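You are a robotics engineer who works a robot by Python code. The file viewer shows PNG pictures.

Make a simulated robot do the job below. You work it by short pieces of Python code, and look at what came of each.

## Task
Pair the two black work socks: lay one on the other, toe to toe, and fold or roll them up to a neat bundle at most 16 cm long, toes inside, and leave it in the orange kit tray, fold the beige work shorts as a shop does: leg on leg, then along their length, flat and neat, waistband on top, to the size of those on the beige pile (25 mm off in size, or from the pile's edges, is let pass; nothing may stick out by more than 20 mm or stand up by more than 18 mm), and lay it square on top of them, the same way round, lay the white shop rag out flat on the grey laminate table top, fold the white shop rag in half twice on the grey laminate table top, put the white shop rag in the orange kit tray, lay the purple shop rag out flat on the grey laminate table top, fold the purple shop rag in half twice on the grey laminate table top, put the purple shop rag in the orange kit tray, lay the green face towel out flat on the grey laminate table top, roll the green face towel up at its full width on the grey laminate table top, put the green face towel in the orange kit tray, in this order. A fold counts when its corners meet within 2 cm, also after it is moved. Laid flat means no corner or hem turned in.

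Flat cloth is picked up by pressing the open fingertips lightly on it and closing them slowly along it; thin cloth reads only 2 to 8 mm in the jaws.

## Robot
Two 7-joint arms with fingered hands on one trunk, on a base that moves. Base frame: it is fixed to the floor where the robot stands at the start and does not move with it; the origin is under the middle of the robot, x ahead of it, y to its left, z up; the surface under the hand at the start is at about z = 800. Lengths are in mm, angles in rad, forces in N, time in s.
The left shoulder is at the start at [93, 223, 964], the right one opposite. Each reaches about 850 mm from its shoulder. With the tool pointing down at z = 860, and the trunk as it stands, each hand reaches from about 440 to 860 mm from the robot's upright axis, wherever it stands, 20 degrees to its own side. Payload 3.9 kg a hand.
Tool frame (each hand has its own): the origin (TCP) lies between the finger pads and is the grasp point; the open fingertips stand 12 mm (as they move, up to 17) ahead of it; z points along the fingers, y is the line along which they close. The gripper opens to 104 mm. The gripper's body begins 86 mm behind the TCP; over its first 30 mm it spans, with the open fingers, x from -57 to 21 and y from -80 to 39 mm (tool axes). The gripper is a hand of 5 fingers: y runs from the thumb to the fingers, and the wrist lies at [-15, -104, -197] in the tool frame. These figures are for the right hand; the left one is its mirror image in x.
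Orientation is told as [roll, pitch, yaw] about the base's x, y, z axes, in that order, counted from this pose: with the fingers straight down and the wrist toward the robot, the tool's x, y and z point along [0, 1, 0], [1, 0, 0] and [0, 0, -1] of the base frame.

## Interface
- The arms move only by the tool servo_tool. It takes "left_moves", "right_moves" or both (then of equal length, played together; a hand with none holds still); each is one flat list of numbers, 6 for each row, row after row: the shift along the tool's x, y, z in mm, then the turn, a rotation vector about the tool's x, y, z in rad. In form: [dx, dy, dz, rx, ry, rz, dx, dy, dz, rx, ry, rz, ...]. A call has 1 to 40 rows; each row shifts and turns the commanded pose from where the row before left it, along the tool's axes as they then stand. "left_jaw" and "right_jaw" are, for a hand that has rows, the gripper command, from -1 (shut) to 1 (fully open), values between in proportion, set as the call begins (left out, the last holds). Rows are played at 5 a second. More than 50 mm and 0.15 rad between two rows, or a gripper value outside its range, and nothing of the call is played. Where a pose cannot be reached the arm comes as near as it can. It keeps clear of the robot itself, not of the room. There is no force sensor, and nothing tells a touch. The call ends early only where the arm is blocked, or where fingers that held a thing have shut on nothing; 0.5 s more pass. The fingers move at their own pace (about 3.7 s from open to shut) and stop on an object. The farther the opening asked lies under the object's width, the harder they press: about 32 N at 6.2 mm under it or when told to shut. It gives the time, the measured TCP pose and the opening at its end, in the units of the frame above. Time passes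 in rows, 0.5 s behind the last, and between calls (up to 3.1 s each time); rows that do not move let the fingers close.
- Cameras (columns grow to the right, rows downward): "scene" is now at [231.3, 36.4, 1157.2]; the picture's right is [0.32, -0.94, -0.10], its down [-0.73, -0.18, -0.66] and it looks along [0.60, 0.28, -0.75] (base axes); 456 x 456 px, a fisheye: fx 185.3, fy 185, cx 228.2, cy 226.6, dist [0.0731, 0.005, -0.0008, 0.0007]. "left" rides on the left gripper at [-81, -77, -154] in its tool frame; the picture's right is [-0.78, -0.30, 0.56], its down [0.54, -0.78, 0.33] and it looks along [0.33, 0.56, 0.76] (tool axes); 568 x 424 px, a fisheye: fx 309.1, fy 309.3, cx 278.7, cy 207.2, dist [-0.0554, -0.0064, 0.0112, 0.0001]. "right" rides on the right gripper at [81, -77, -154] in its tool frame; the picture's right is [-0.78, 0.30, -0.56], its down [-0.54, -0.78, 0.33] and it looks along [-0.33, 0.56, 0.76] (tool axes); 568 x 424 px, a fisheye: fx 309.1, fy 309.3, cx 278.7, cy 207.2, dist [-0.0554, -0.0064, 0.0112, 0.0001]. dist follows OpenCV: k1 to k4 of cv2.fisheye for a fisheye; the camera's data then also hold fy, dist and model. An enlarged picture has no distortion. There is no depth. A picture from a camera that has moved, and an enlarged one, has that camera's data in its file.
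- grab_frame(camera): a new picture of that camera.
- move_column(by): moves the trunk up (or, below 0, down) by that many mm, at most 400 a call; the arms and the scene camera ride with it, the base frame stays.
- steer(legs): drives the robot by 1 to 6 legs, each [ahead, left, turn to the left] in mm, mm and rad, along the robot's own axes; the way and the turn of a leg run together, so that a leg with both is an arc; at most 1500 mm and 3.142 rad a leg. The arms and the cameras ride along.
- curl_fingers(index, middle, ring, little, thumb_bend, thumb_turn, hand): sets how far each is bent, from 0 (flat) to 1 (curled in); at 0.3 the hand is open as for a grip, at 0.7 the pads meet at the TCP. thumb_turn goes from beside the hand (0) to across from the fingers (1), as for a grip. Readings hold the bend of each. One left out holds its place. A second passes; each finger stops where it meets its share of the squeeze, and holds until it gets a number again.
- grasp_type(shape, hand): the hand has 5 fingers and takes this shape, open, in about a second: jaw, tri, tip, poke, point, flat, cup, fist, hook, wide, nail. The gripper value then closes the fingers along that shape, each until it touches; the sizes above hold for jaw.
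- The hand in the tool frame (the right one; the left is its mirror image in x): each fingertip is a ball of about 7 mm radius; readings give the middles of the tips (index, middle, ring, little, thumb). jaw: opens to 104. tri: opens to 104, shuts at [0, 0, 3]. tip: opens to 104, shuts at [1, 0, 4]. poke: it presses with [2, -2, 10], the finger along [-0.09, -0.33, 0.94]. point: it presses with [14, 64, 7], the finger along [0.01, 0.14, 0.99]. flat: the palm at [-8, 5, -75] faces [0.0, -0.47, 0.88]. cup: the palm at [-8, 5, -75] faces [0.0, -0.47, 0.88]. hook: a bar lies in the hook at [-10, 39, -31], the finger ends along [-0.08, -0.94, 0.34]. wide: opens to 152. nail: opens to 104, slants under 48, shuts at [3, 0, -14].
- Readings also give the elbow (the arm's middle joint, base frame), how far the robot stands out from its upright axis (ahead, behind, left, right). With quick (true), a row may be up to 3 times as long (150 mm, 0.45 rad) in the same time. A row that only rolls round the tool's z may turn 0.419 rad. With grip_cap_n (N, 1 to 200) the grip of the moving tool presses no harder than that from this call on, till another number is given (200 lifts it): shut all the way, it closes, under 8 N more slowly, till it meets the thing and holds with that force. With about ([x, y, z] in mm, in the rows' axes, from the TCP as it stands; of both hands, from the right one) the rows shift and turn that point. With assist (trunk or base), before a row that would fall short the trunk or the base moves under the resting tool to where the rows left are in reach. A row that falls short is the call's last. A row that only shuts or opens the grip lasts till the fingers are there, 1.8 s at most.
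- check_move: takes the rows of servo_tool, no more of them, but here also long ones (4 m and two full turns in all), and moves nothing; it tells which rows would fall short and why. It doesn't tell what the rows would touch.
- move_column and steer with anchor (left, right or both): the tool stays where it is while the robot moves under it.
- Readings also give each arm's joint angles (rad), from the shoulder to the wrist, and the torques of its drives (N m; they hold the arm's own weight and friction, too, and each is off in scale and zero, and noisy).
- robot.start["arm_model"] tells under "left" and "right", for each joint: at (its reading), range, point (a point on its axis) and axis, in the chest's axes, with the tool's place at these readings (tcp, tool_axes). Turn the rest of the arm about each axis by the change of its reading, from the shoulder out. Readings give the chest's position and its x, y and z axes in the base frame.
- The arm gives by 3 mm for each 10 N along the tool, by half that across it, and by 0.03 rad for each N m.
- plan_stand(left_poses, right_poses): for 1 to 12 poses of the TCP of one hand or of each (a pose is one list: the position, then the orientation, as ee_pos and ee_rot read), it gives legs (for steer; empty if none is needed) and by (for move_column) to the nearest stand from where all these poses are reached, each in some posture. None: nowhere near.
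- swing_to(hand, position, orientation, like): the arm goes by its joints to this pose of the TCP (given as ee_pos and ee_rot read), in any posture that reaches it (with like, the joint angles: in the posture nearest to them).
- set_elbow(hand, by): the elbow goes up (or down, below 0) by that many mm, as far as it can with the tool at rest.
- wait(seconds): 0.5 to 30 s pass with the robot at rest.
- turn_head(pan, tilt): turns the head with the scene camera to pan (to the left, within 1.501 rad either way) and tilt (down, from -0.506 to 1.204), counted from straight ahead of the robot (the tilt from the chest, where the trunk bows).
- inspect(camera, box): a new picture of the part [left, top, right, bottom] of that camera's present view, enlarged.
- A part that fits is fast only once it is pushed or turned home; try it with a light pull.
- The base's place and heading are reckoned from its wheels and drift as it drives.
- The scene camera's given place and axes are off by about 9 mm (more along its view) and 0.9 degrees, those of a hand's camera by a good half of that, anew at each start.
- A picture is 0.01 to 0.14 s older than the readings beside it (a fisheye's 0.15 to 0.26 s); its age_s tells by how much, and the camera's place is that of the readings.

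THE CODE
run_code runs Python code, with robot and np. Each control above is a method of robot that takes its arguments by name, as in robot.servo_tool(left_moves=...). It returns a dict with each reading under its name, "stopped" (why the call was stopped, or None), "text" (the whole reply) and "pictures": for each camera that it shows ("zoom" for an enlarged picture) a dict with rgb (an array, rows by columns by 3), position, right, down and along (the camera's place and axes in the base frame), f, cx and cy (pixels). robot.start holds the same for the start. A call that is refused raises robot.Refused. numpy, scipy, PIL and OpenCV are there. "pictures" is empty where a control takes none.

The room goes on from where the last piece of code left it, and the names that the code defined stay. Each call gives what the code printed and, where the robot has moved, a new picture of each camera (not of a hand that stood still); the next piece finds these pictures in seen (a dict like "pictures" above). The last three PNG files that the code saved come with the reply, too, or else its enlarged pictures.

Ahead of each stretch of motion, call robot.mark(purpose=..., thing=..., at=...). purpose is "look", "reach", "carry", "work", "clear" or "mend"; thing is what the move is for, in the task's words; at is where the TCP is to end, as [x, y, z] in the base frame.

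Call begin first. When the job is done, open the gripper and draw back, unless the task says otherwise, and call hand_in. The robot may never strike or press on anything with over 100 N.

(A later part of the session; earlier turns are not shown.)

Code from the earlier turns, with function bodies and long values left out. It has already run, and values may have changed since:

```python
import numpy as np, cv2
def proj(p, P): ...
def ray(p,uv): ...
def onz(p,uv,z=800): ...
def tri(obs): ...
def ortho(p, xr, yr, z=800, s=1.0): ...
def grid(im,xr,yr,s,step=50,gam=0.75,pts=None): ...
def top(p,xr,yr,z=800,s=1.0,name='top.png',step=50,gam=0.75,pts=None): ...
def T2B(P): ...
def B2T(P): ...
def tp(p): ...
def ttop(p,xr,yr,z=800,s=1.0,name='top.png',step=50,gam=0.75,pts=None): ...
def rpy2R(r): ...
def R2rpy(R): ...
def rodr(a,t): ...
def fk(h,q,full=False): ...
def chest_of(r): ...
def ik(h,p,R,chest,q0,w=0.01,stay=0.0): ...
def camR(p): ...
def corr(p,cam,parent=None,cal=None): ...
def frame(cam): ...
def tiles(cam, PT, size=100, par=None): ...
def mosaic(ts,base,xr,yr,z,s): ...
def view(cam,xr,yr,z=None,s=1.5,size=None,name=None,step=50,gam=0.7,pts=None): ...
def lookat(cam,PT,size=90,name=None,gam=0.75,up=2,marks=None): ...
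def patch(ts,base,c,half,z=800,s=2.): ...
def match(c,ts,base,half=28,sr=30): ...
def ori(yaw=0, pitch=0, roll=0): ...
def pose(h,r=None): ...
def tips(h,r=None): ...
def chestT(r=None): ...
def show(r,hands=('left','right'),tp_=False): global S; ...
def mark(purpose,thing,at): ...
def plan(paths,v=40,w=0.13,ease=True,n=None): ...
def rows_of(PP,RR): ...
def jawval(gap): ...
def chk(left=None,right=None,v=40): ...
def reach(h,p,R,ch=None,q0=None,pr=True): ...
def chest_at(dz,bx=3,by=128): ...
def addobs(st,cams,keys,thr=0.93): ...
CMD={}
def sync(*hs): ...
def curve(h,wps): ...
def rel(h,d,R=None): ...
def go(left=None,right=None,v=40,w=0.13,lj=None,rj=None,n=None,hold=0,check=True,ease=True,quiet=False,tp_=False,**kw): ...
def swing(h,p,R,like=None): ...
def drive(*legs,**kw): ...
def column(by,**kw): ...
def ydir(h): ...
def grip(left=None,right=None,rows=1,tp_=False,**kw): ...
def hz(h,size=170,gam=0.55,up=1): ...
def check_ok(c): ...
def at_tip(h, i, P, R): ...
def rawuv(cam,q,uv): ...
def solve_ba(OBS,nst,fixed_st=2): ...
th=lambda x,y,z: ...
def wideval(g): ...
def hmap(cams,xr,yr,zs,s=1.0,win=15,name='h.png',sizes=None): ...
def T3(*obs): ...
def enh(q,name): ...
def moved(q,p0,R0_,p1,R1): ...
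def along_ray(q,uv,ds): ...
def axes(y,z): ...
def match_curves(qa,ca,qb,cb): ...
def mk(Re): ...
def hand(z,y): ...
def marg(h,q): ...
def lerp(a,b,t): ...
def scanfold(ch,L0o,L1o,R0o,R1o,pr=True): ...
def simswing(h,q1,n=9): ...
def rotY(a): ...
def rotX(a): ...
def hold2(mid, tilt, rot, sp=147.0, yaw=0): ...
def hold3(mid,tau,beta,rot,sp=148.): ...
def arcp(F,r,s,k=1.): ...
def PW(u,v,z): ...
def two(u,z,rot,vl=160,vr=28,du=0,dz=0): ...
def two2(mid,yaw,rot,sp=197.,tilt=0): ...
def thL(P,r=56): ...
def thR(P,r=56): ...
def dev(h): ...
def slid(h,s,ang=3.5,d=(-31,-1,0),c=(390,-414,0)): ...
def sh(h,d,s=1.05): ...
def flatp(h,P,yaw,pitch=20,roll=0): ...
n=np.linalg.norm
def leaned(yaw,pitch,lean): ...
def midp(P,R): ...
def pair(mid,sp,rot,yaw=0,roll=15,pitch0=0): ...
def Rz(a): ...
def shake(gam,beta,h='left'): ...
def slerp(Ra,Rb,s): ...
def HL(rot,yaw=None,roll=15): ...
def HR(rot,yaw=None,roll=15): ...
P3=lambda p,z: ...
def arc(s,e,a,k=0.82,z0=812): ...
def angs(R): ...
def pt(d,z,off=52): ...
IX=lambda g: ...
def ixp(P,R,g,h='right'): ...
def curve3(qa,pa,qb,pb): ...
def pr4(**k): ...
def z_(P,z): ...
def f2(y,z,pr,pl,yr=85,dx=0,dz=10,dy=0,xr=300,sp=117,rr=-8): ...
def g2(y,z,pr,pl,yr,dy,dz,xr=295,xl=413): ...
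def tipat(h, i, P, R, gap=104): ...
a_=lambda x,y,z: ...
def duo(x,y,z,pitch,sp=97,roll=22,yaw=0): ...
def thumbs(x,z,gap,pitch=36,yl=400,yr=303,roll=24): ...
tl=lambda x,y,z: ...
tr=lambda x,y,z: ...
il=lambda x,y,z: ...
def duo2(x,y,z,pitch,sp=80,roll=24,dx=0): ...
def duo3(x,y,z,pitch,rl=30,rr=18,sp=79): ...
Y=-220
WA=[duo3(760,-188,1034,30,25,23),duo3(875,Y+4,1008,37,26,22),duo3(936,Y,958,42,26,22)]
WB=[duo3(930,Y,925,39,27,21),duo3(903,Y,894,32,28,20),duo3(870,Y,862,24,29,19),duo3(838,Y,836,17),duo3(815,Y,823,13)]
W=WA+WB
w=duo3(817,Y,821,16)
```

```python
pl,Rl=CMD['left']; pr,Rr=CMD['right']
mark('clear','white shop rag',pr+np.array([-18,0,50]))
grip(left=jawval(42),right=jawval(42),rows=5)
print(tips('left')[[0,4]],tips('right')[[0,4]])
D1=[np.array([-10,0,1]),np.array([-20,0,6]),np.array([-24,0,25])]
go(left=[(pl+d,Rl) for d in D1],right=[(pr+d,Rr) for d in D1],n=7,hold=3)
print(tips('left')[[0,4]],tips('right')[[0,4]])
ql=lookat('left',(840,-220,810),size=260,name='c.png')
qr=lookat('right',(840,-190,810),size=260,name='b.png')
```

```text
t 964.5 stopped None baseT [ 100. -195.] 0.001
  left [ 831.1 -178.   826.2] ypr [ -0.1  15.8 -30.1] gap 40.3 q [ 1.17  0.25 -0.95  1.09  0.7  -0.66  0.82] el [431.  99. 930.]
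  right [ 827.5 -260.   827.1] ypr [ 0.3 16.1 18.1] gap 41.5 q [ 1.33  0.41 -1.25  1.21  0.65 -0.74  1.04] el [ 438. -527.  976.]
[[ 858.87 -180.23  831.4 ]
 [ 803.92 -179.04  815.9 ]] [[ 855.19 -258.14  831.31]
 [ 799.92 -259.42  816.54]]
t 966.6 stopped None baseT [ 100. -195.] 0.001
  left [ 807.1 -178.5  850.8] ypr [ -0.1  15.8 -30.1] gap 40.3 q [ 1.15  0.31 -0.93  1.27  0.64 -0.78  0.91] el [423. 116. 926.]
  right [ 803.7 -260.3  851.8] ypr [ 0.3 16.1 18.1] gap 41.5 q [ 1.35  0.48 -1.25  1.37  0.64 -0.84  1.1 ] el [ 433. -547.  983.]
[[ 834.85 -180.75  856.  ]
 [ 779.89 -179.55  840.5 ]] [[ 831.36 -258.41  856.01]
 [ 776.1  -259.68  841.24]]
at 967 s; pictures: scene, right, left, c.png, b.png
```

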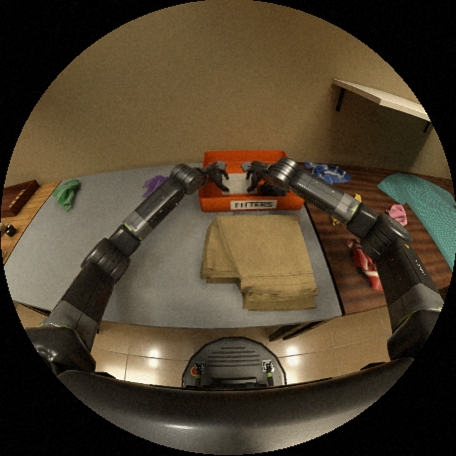

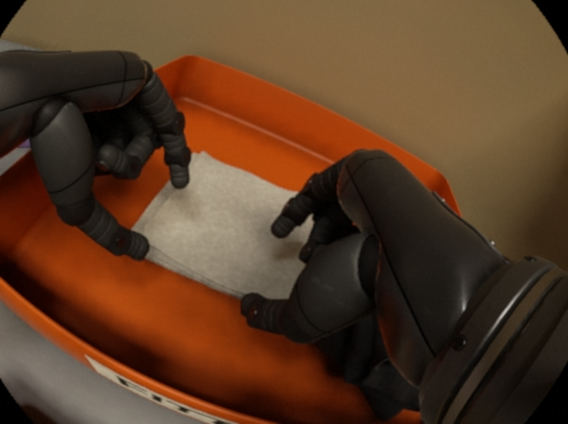

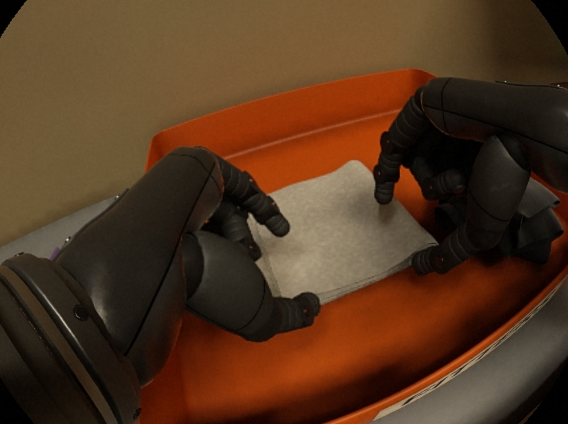

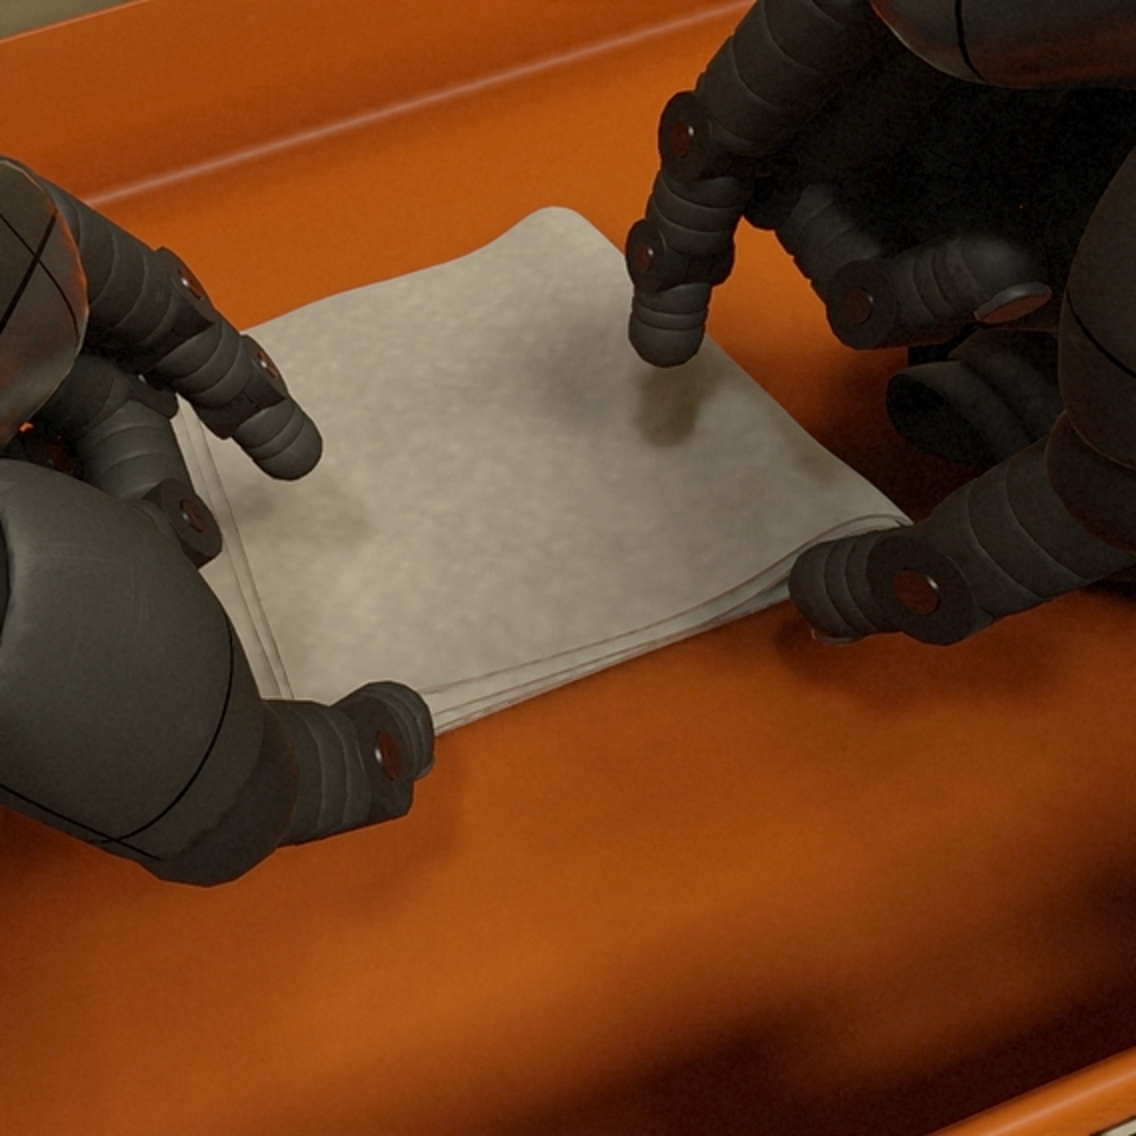

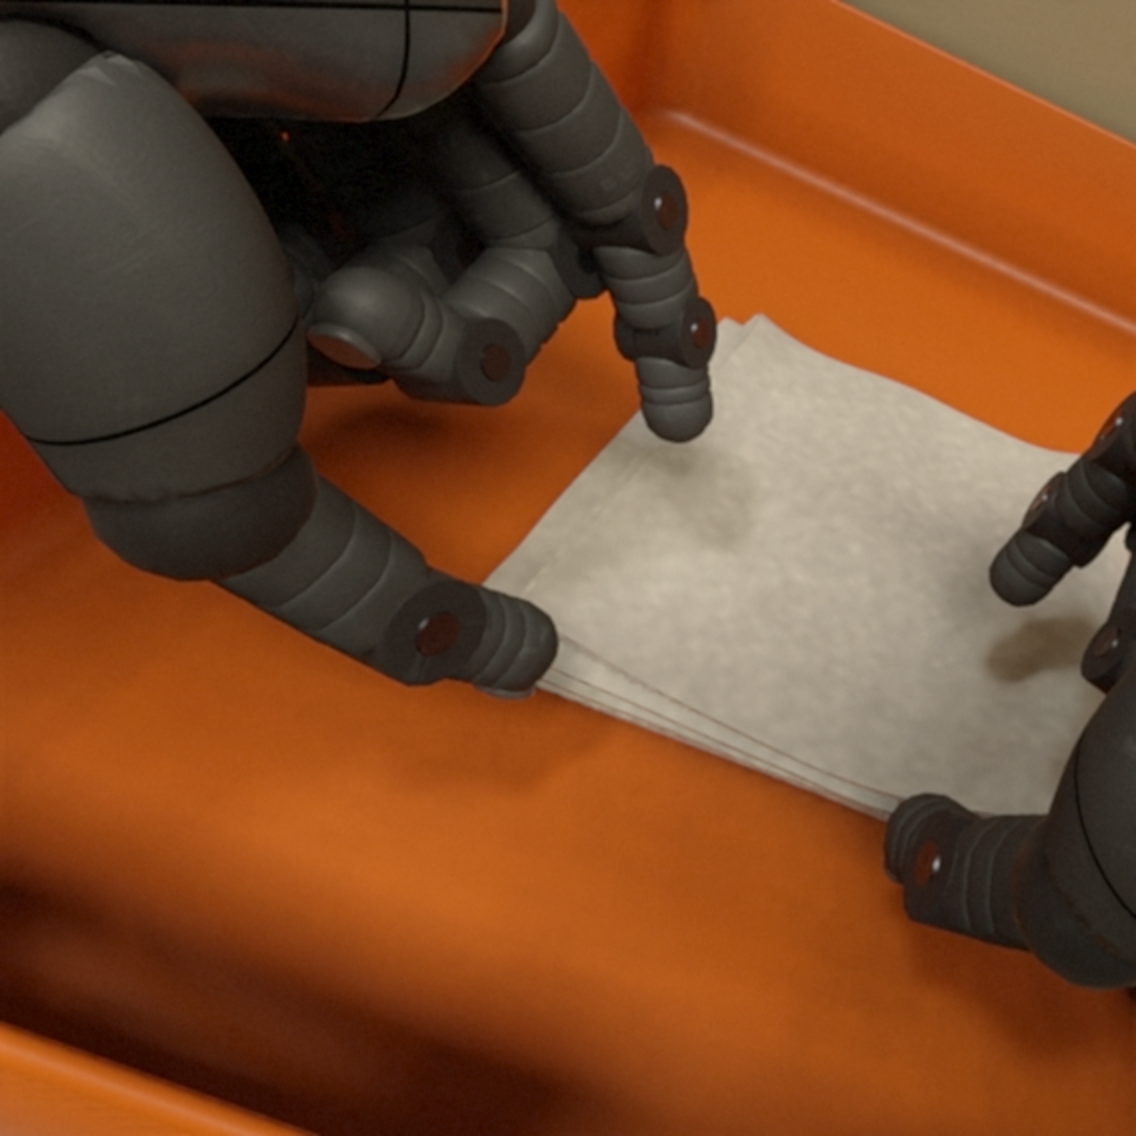

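```python
pl,Rl=CMD['left']; pr,Rr=CMD['right']
mark('clear','white shop rag',pr+np.array([-10,-10,60]))
go(left=[(pl+np.array([-10,15,65]),Rl)],right=[(pr+np.array([-10,-10,65]),Rr)],n=4,hold=3)
ql=lookat('left',(810,-170,810),size=120,name='c.png')
qr=lookat('right',(810,-170,810),size=120,name='b.png')
view('scene',(740,1000),(-340,-100),z=810,s=3,name='a.png',step=20)
```

```text
t 968.3 stopped None baseT [ 100. -195.] 0.001
  left [ 796.8 -163.4  916.4] ypr [ -0.1  15.8 -30.1] gap 40.3 q [ 1.24  0.37 -0.9   1.39  0.71 -0.92  0.93] el [431. 137. 953.]
  right [ 793.4 -270.5  917.2] ypr [ 0.3 16.1 18.1] gap 41.5 q [ 1.44  0.52 -1.2   1.46  0.74 -0.96  1.06] el [ 434. -562. 1011.]
at 968 s; pictures: scene, right, left, c.png, b.png, a.png
```

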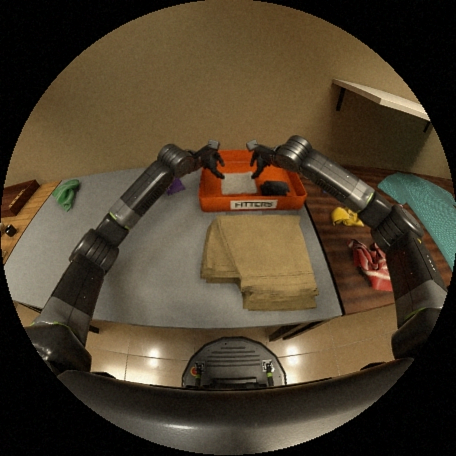

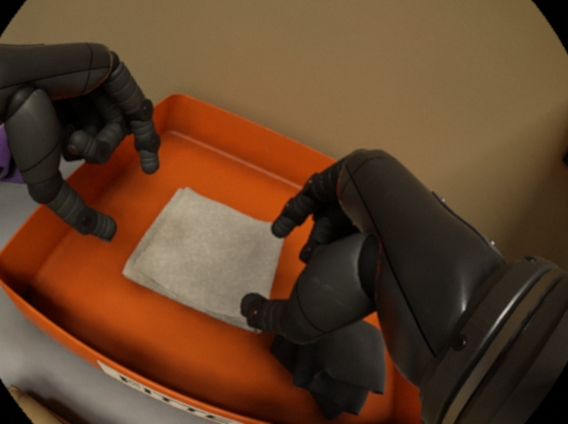

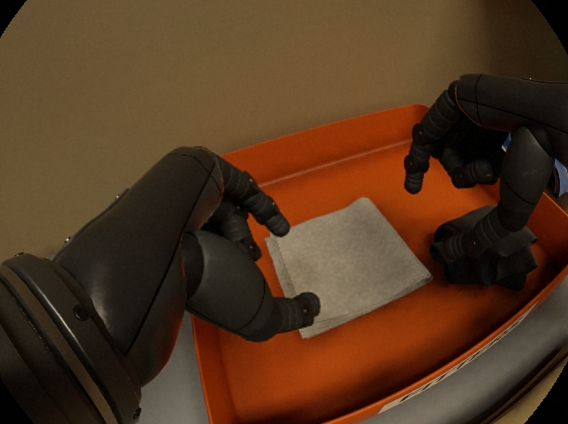

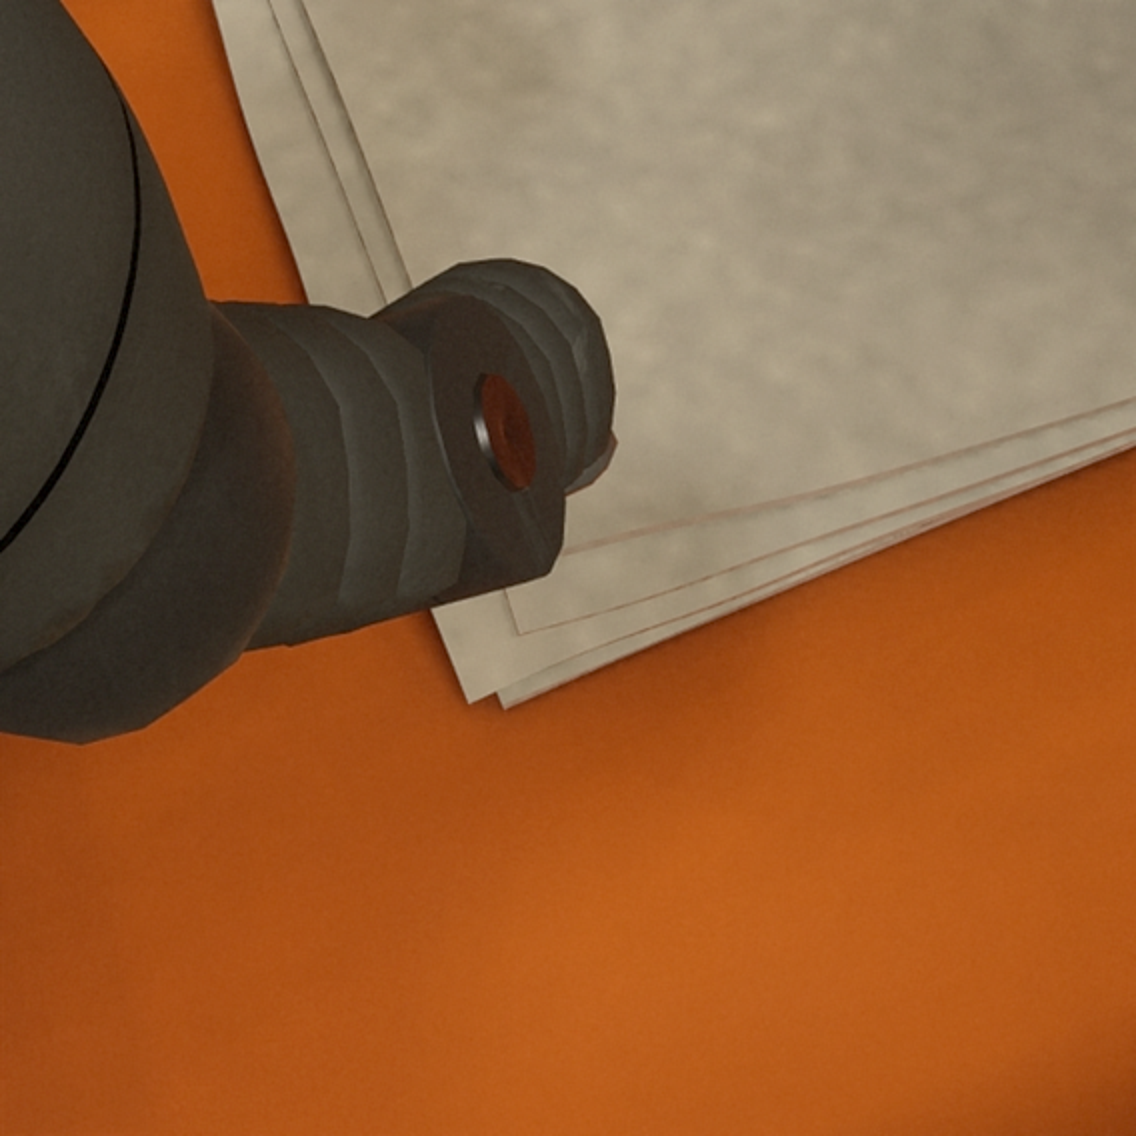

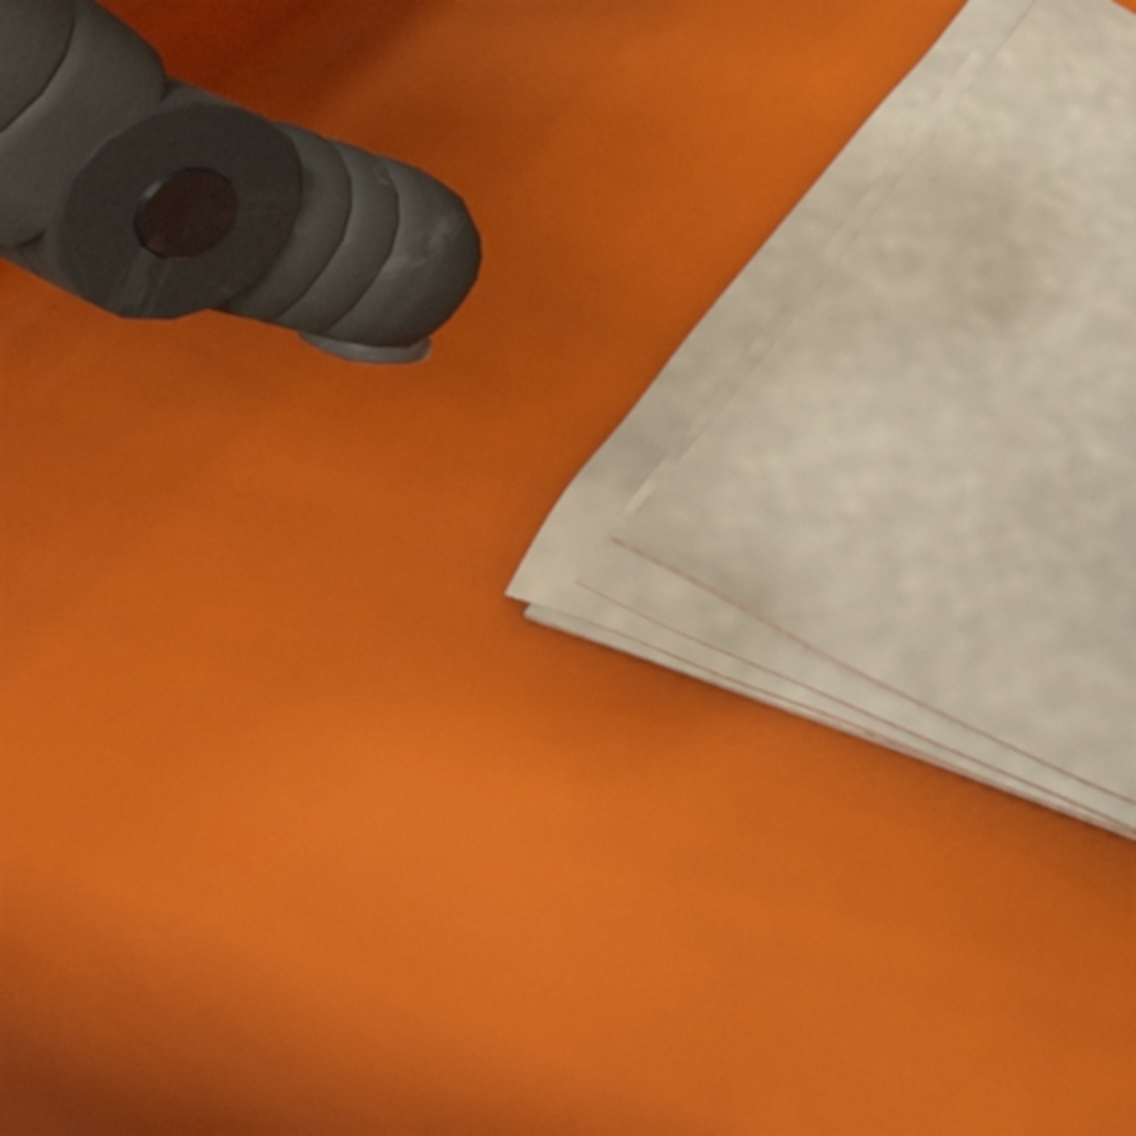

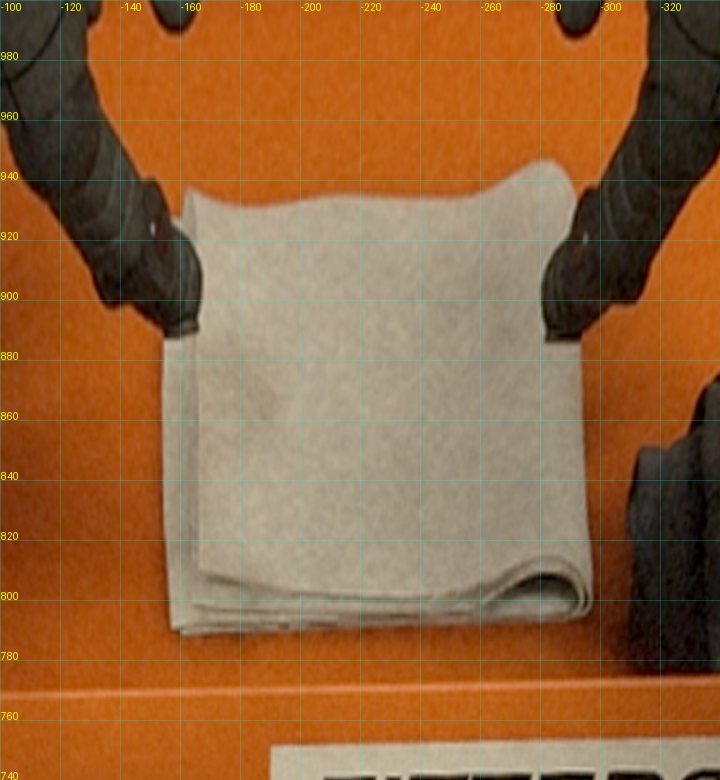

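```python
qs=lookat('scene',(810,-170,810),size=40,name='a.png')
D=T3((ql,(469,704)),(qr,(506,595))); A=T3((ql,(504,710)),(qr,(525,615))); C=T3((ql,(520,635)),(qr,(577,582)))
print(A,D,C)
for z in (808,812,815): print(onz(qr,(612,539),z))
```

```text
[ 797.5 -156.7  800.8] [0.4 0.4]
[ 796.2 -160.   800. ] [0.2 0.2]
[ 800.8 -164.   804.3] [0.4 0.4]
[ 796.21 -159.97  799.96] [ 797.46 -156.7   800.82] [ 800.84 -163.97  804.28]
[ 805.58 -165.29  808.  ]
[ 803.46 -166.55  812.  ]
[ 801.87 -167.5   815.  ]
at 968 s; pictures: a.png
```

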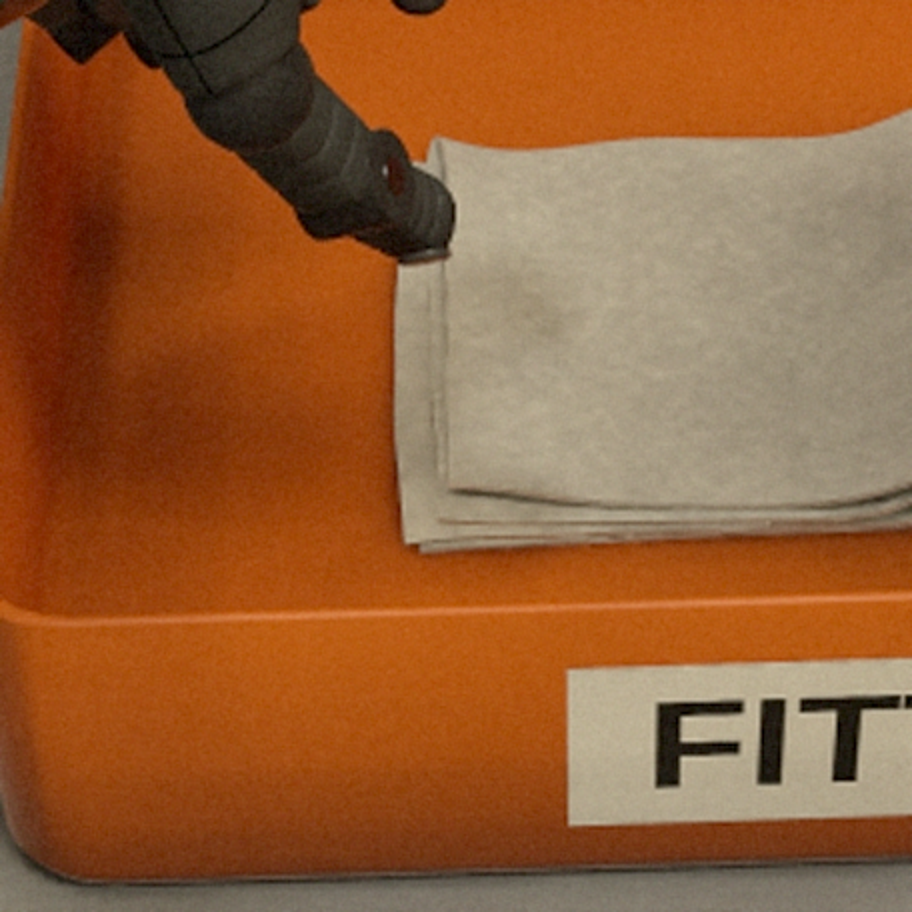

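```python
A2=T3((qs,(420,549)),(qr,(525,615))); D2=T3((qs,(405,542)),(qr,(506,595))); B2=T3((qs,(449,489)),(qr,(612,539)))
print(A2,D2,B2,n(A2-B2),n(D2-B2))
qs=lookat('scene',(880,80,820),size=70,name='a.png')
qr=lookat('right',(880,80,820),size=150,name='b.png')
```

```text
[ 793.9 -160.9  805. ] [0.7 0.7]
[ 794.8 -157.8  806.2] [0.7 0.7]
[ 802.5 -166.9  814.1] [0.3 0.3]
[ 793.93 -160.93  805.03] [ 794.8  -157.84  806.23] [ 802.52 -166.92  814.11] 13.865953234033913 14.292331792947508
at 968 s; pictures: a.png, b.png
```

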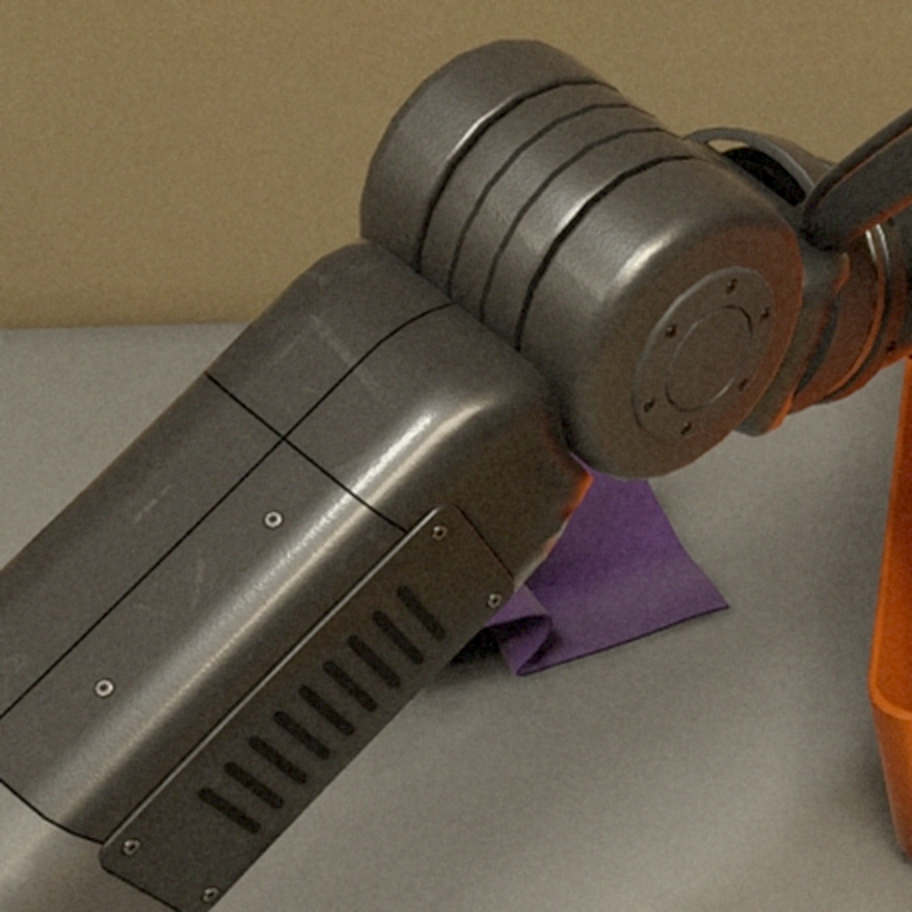

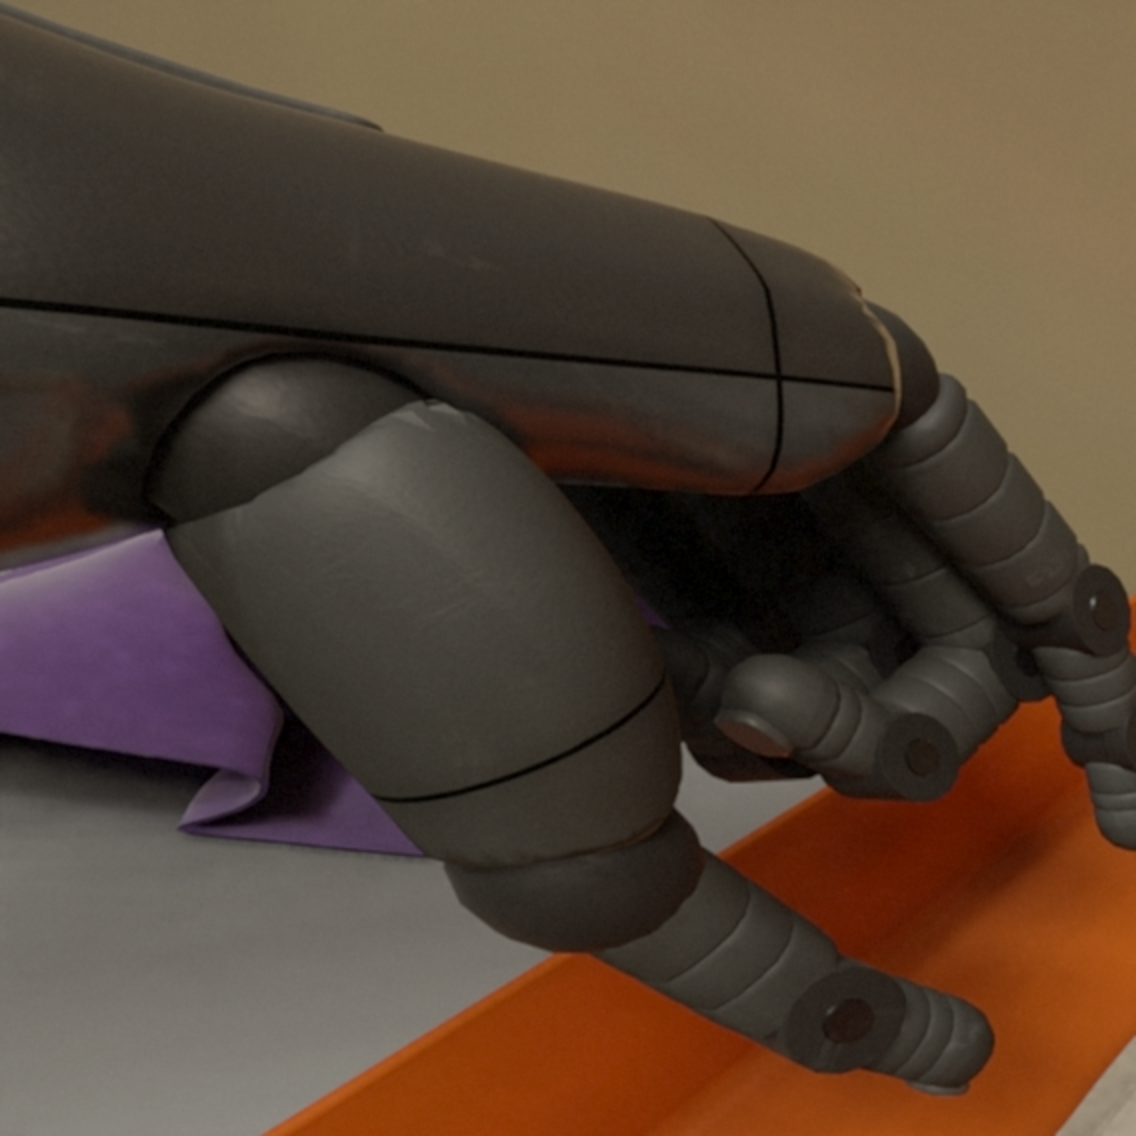

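```python
mark('reach','purple shop rag',(700,-40,960))
L1=(np.array([700,-45,965.]),ori(-10,15,-15)); R1=(np.array([700,-345,965.]),ori(10,15,15))
go(left=[(CMD['left'][0]+np.array([-25,20,35]),CMD['left'][1]),L1],right=[(CMD['right'][0]+np.array([-25,-15,35]),CMD['right'][1]),R1],n=7,quiet=True,lj=jawval(30),rj=jawval(30))
drive([0,310,0]); sync()
qs=lookat('scene',(880,100,820),size=70,name='a.png')
qr=lookat('right',(880,100,820),size=170,name='b.png')
ql=lookat('left',(880,100,820),size=170,name='c.png')
```

```text
t 972.8 stopped None baseT [101. 121.] 0.005
  left [697.3 269.2 965.4] ypr [-10.   15.2 -15.1] gap 27.4 q [ 1.27  0.76 -0.86  1.83  0.94 -1.17  0.77] el [373. 561. 990.]
  right [697.6 -29.8 965.5] ypr [10.1 15.2 15.1] gap 28.7 q [ 1.48  0.88 -1.16  1.84  1.03 -1.    0.88] el [ 366. -342. 1041.]
at 973 s; pictures: scene, right, left, a.png, b.png, c.png
```

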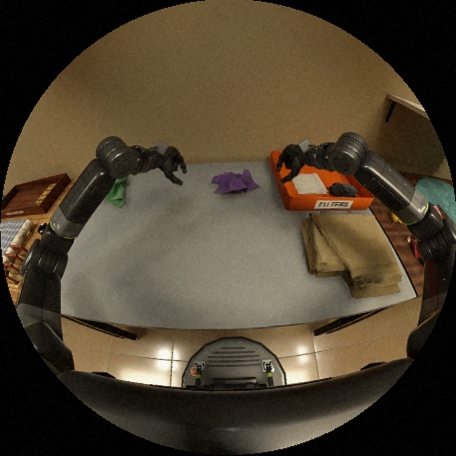

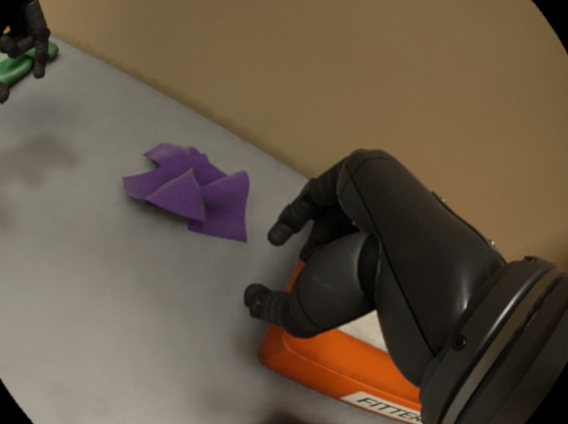

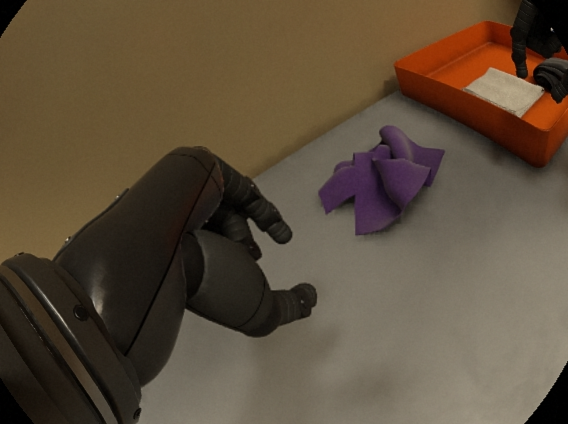

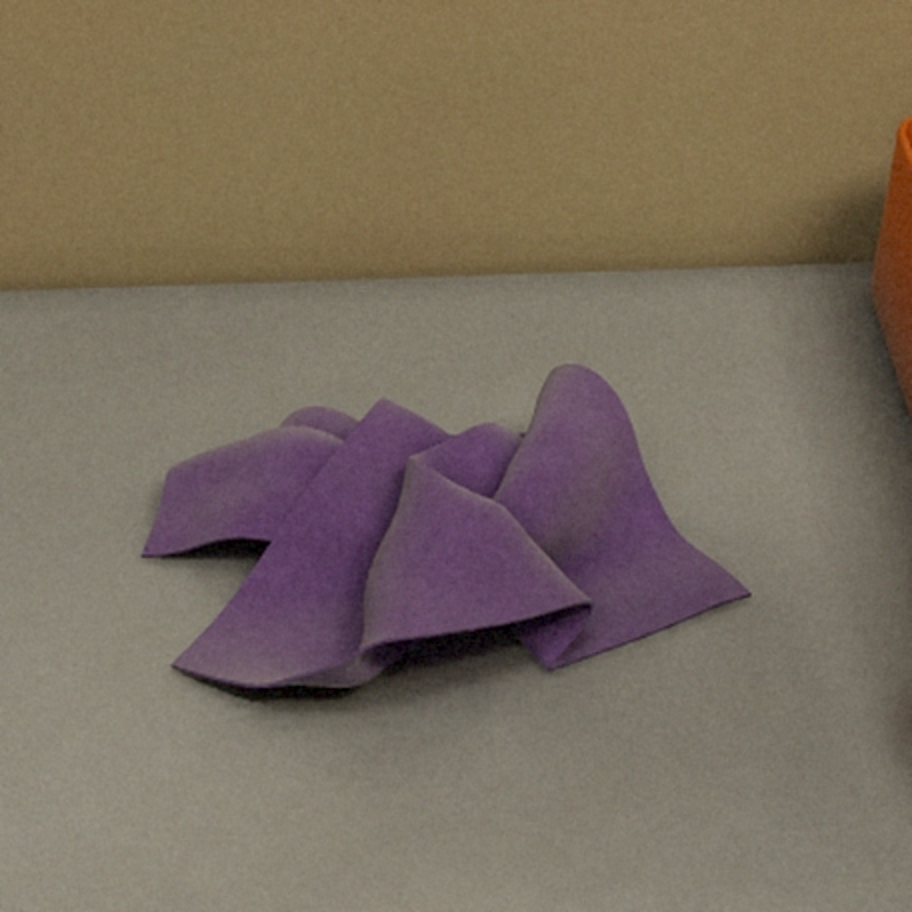

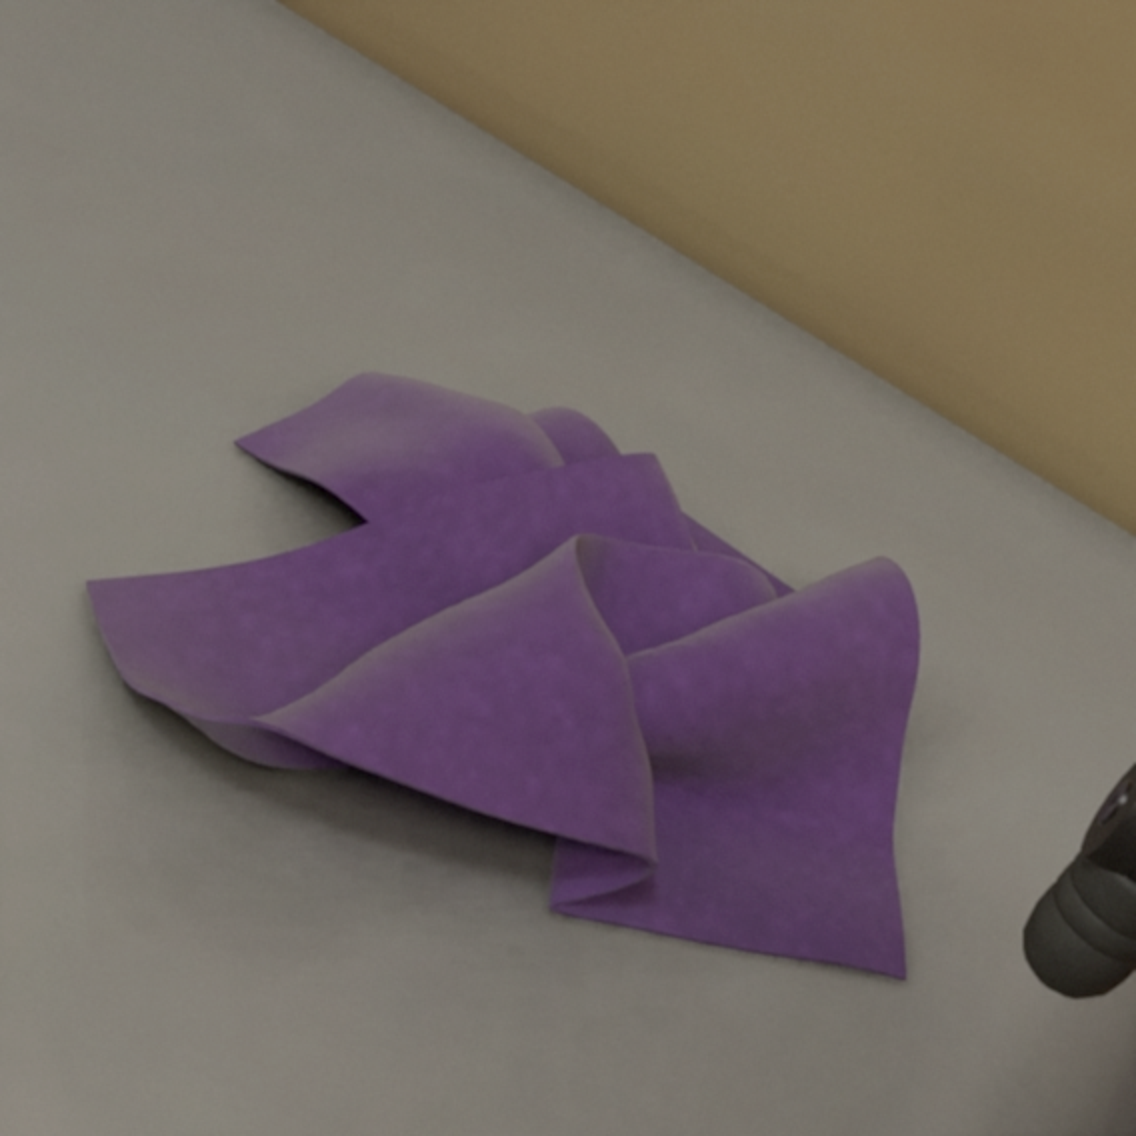

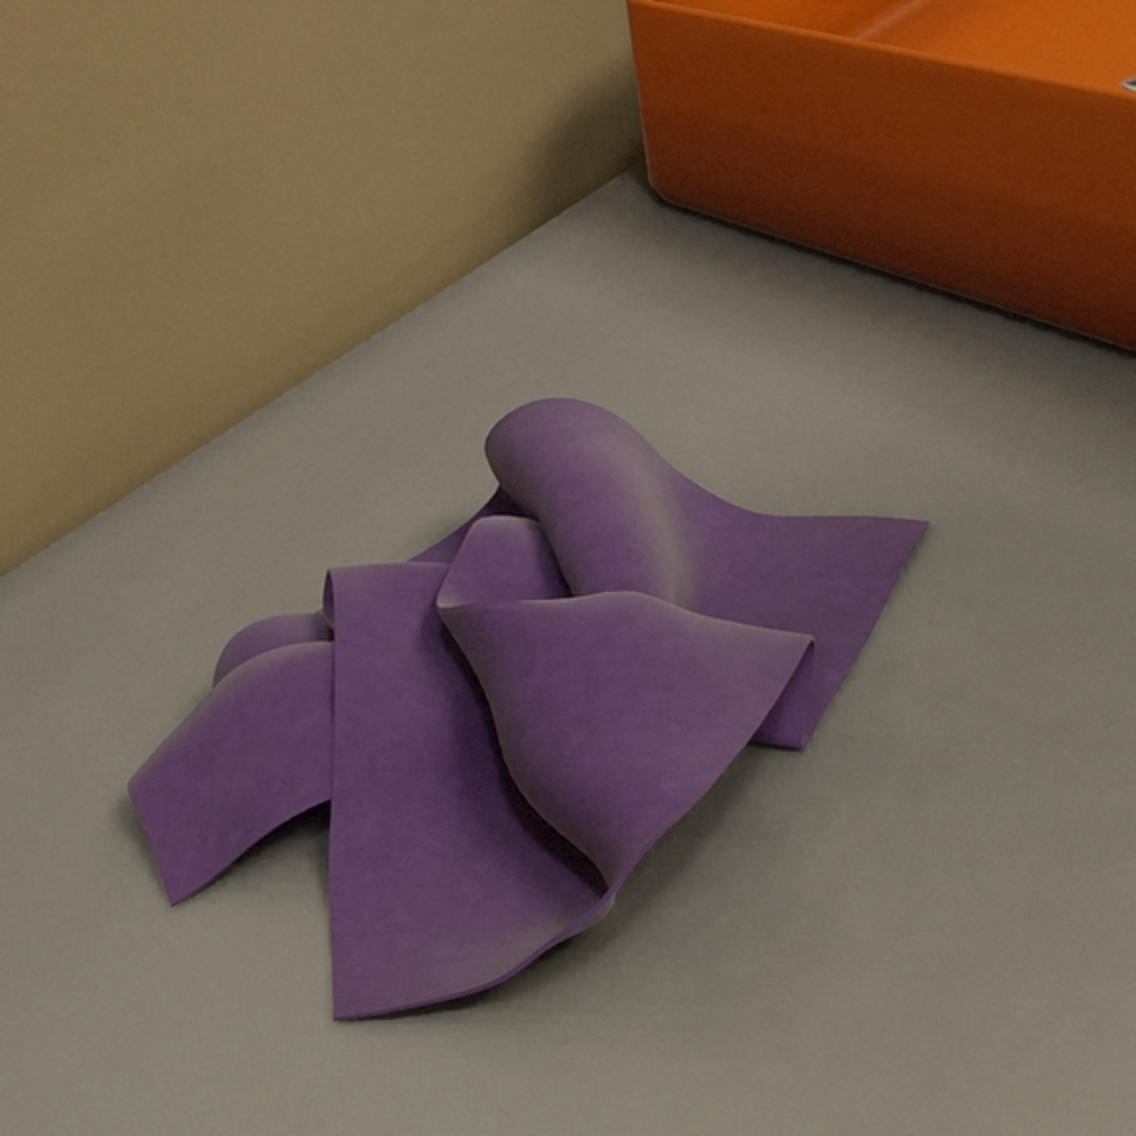

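```python
P1=T3((qs,(171,665)),(qr,(87,581)),(ql,(335,1019)))
P2=T3((qs,(751,594)),(qr,(905,977)),(ql,(929,521)))
P3_=T3((qs,(142,555)),(qr,(234,441)),(ql,(171,905)))
Z1=T3((qs,(551,669)),(qr,(550,909)),(ql,(803,748)))
Z2=T3((qs,(591,605)),(qr,(655,860)),(ql,(813,638)))
E1=T3((qs,(384,399)),(qr,(655,455)),(ql,(331,570)))
print('near hem from P1'); c=curve3(qr,[(100,625),(125,680),(165,705),(215,740),(270,767)],ql,[(335,1019),(400,1011),(470,992),(500,980),(550,945),(600,920),(614,905)])
print('left hem from P1'); c=curve3(qr,[(150,577),(250,562),(330,537),(450,495)],ql,[(335,1019),(330,900),(330,800),(335,700),(331,570)])
print('right hem'); c=curve3(qr,[(900,920),(893,850),(900,770),(915,680)],ql,[(929,521),(850,516),(780,516),(730,505),(680,472),(630,425),(590,402),(540,398)])
view('scene',(720,1020),(-60,260),z=803,s=3,name='a.png',step=20)
```

```text
[813.2 194.2 799.2] [0.4 0.2 0.3]
[842.9  -2.1 800.7] [1.3 1.1 0.3]
[873. 207. 799.] [0.3 0.2 0.2]
[806.   68.7 800.1] [0.9 0.7 0.2]
[817.5  55.1 817.7] [1.3 0.8 0.6]
[913.9 121.1 832.9] [0.9 0.5 0.5]
near hem from P1
(100, 625) [804.1 182.1 800.7] 0.03
(125, 680) [770.8 147.3 835.6] 0.14
(165, 705) [777.2 143.4 826.7] 0.01
(215, 740) [786.2 138.4 813.4] 0.29
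(270, 767) [826.5 152.5 759.5] 0.01
left hem from P1
(150, 577) [824.5 187.5 798. ] 0.13
(250, 562) [842.4 176.3 799.8] 0.02
(330, 537) [855.4 165.9 807.4] 0.16
(450, 495) [873.1 148.8 822.7] 0.02
right hem
(900, 920) [856.3   5.5 800.6] 0.16
(893, 850) [874.6  16.9 800.4] 0.13
(900, 770) [889.2  26.4 810.5] 0.19
(915, 680) [899.7  34.7 828.7] 0.01
at 973 s; pictures: a.png
```

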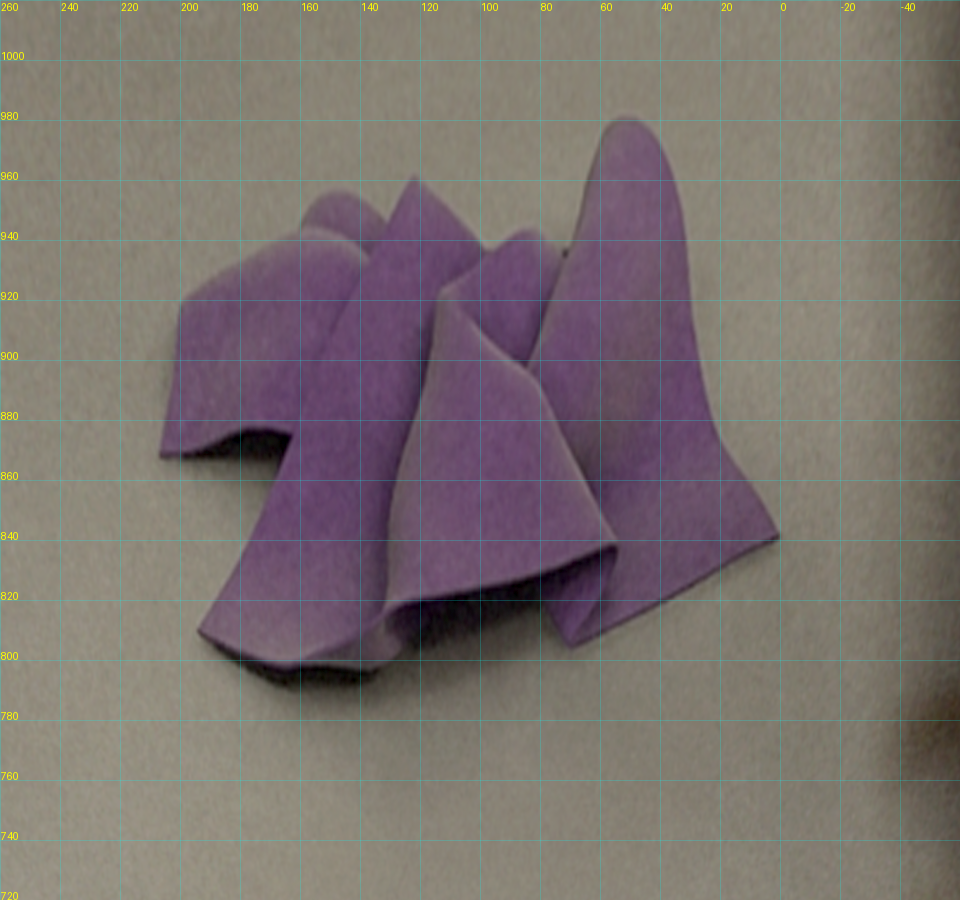

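```python
cl=np.array([814,176.5]); cr=np.array([846.2,15.6])
RlP=ori(-35,0,-5); RrP=ori(27.5,0,3)
pL=lambda z: midp(np.array([cl[0],cl[1],z]),RlP)
pR=lambda z: midp(np.array([cr[0],cr[1],z]),RrP)
lp=[(np.array([770,215,900.]),ori(-25,6,-9)),pL(850),pL(822)]
rp=[(np.array([790,0,900.]),ori(20,6,8)),pR(850),pR(822)]
print(chk(left=lp+[pL(804)],right=rp+[pR(804)])['text'][:300])
mark('reach','purple shop rag',pR(805)[0])
go(left=lp,right=rp,n=12,hold=3,lj=jawval(24),rj=jawval(24))
print(tips('left')[[0,4]],tips('right')[[0,4]])
qr=lookat('right',(846,15,803),size=160,name='b.png')
ql=lookat('left',(814,177,803),size=160,name='c.png')
view('scene',(720,1020),(-60,260),z=803,s=3,name='a.png',step=20)
```

```text
every row is in reach
left fingertips at the last pose, as now bent (base frame): [[726.0, 438.0, 803.0], [705.0, 458.0, 853.0], [706.0, 475.0, 860.0], [707.0, 486.0, 866.0], [683.0, 450.0, 804.0]]
right fingertips at the last pose, as now bent (base frame): [[804.0, 320.0, 803.0], [796.0, 293.0, 85
t 976.5 stopped None baseT [101. 121.] 0.005
  left [814.7 176.1 825. ] ypr [-34.8  -0.   -5. ] gap 23.8 q [ 1.43  0.14 -1.    0.68  1.19 -1.05 -0.19] el [ 463.  373. 1004.]
  right [847.   13.8 825.9] ypr [27.6 -0.1  3.2] gap 21.9 q [ 1.52  0.15 -1.19  0.5   1.35 -0.95 -0.21] el [ 469. -131. 1030.]
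[[829.8  164.76 820.84]
 [798.15 186.85 821.84]] [[863.82  22.68 821.56]
 [828.86   4.3  823.13]]
at 976 s; pictures: scene, right, left, b.png, c.png, a.png
```

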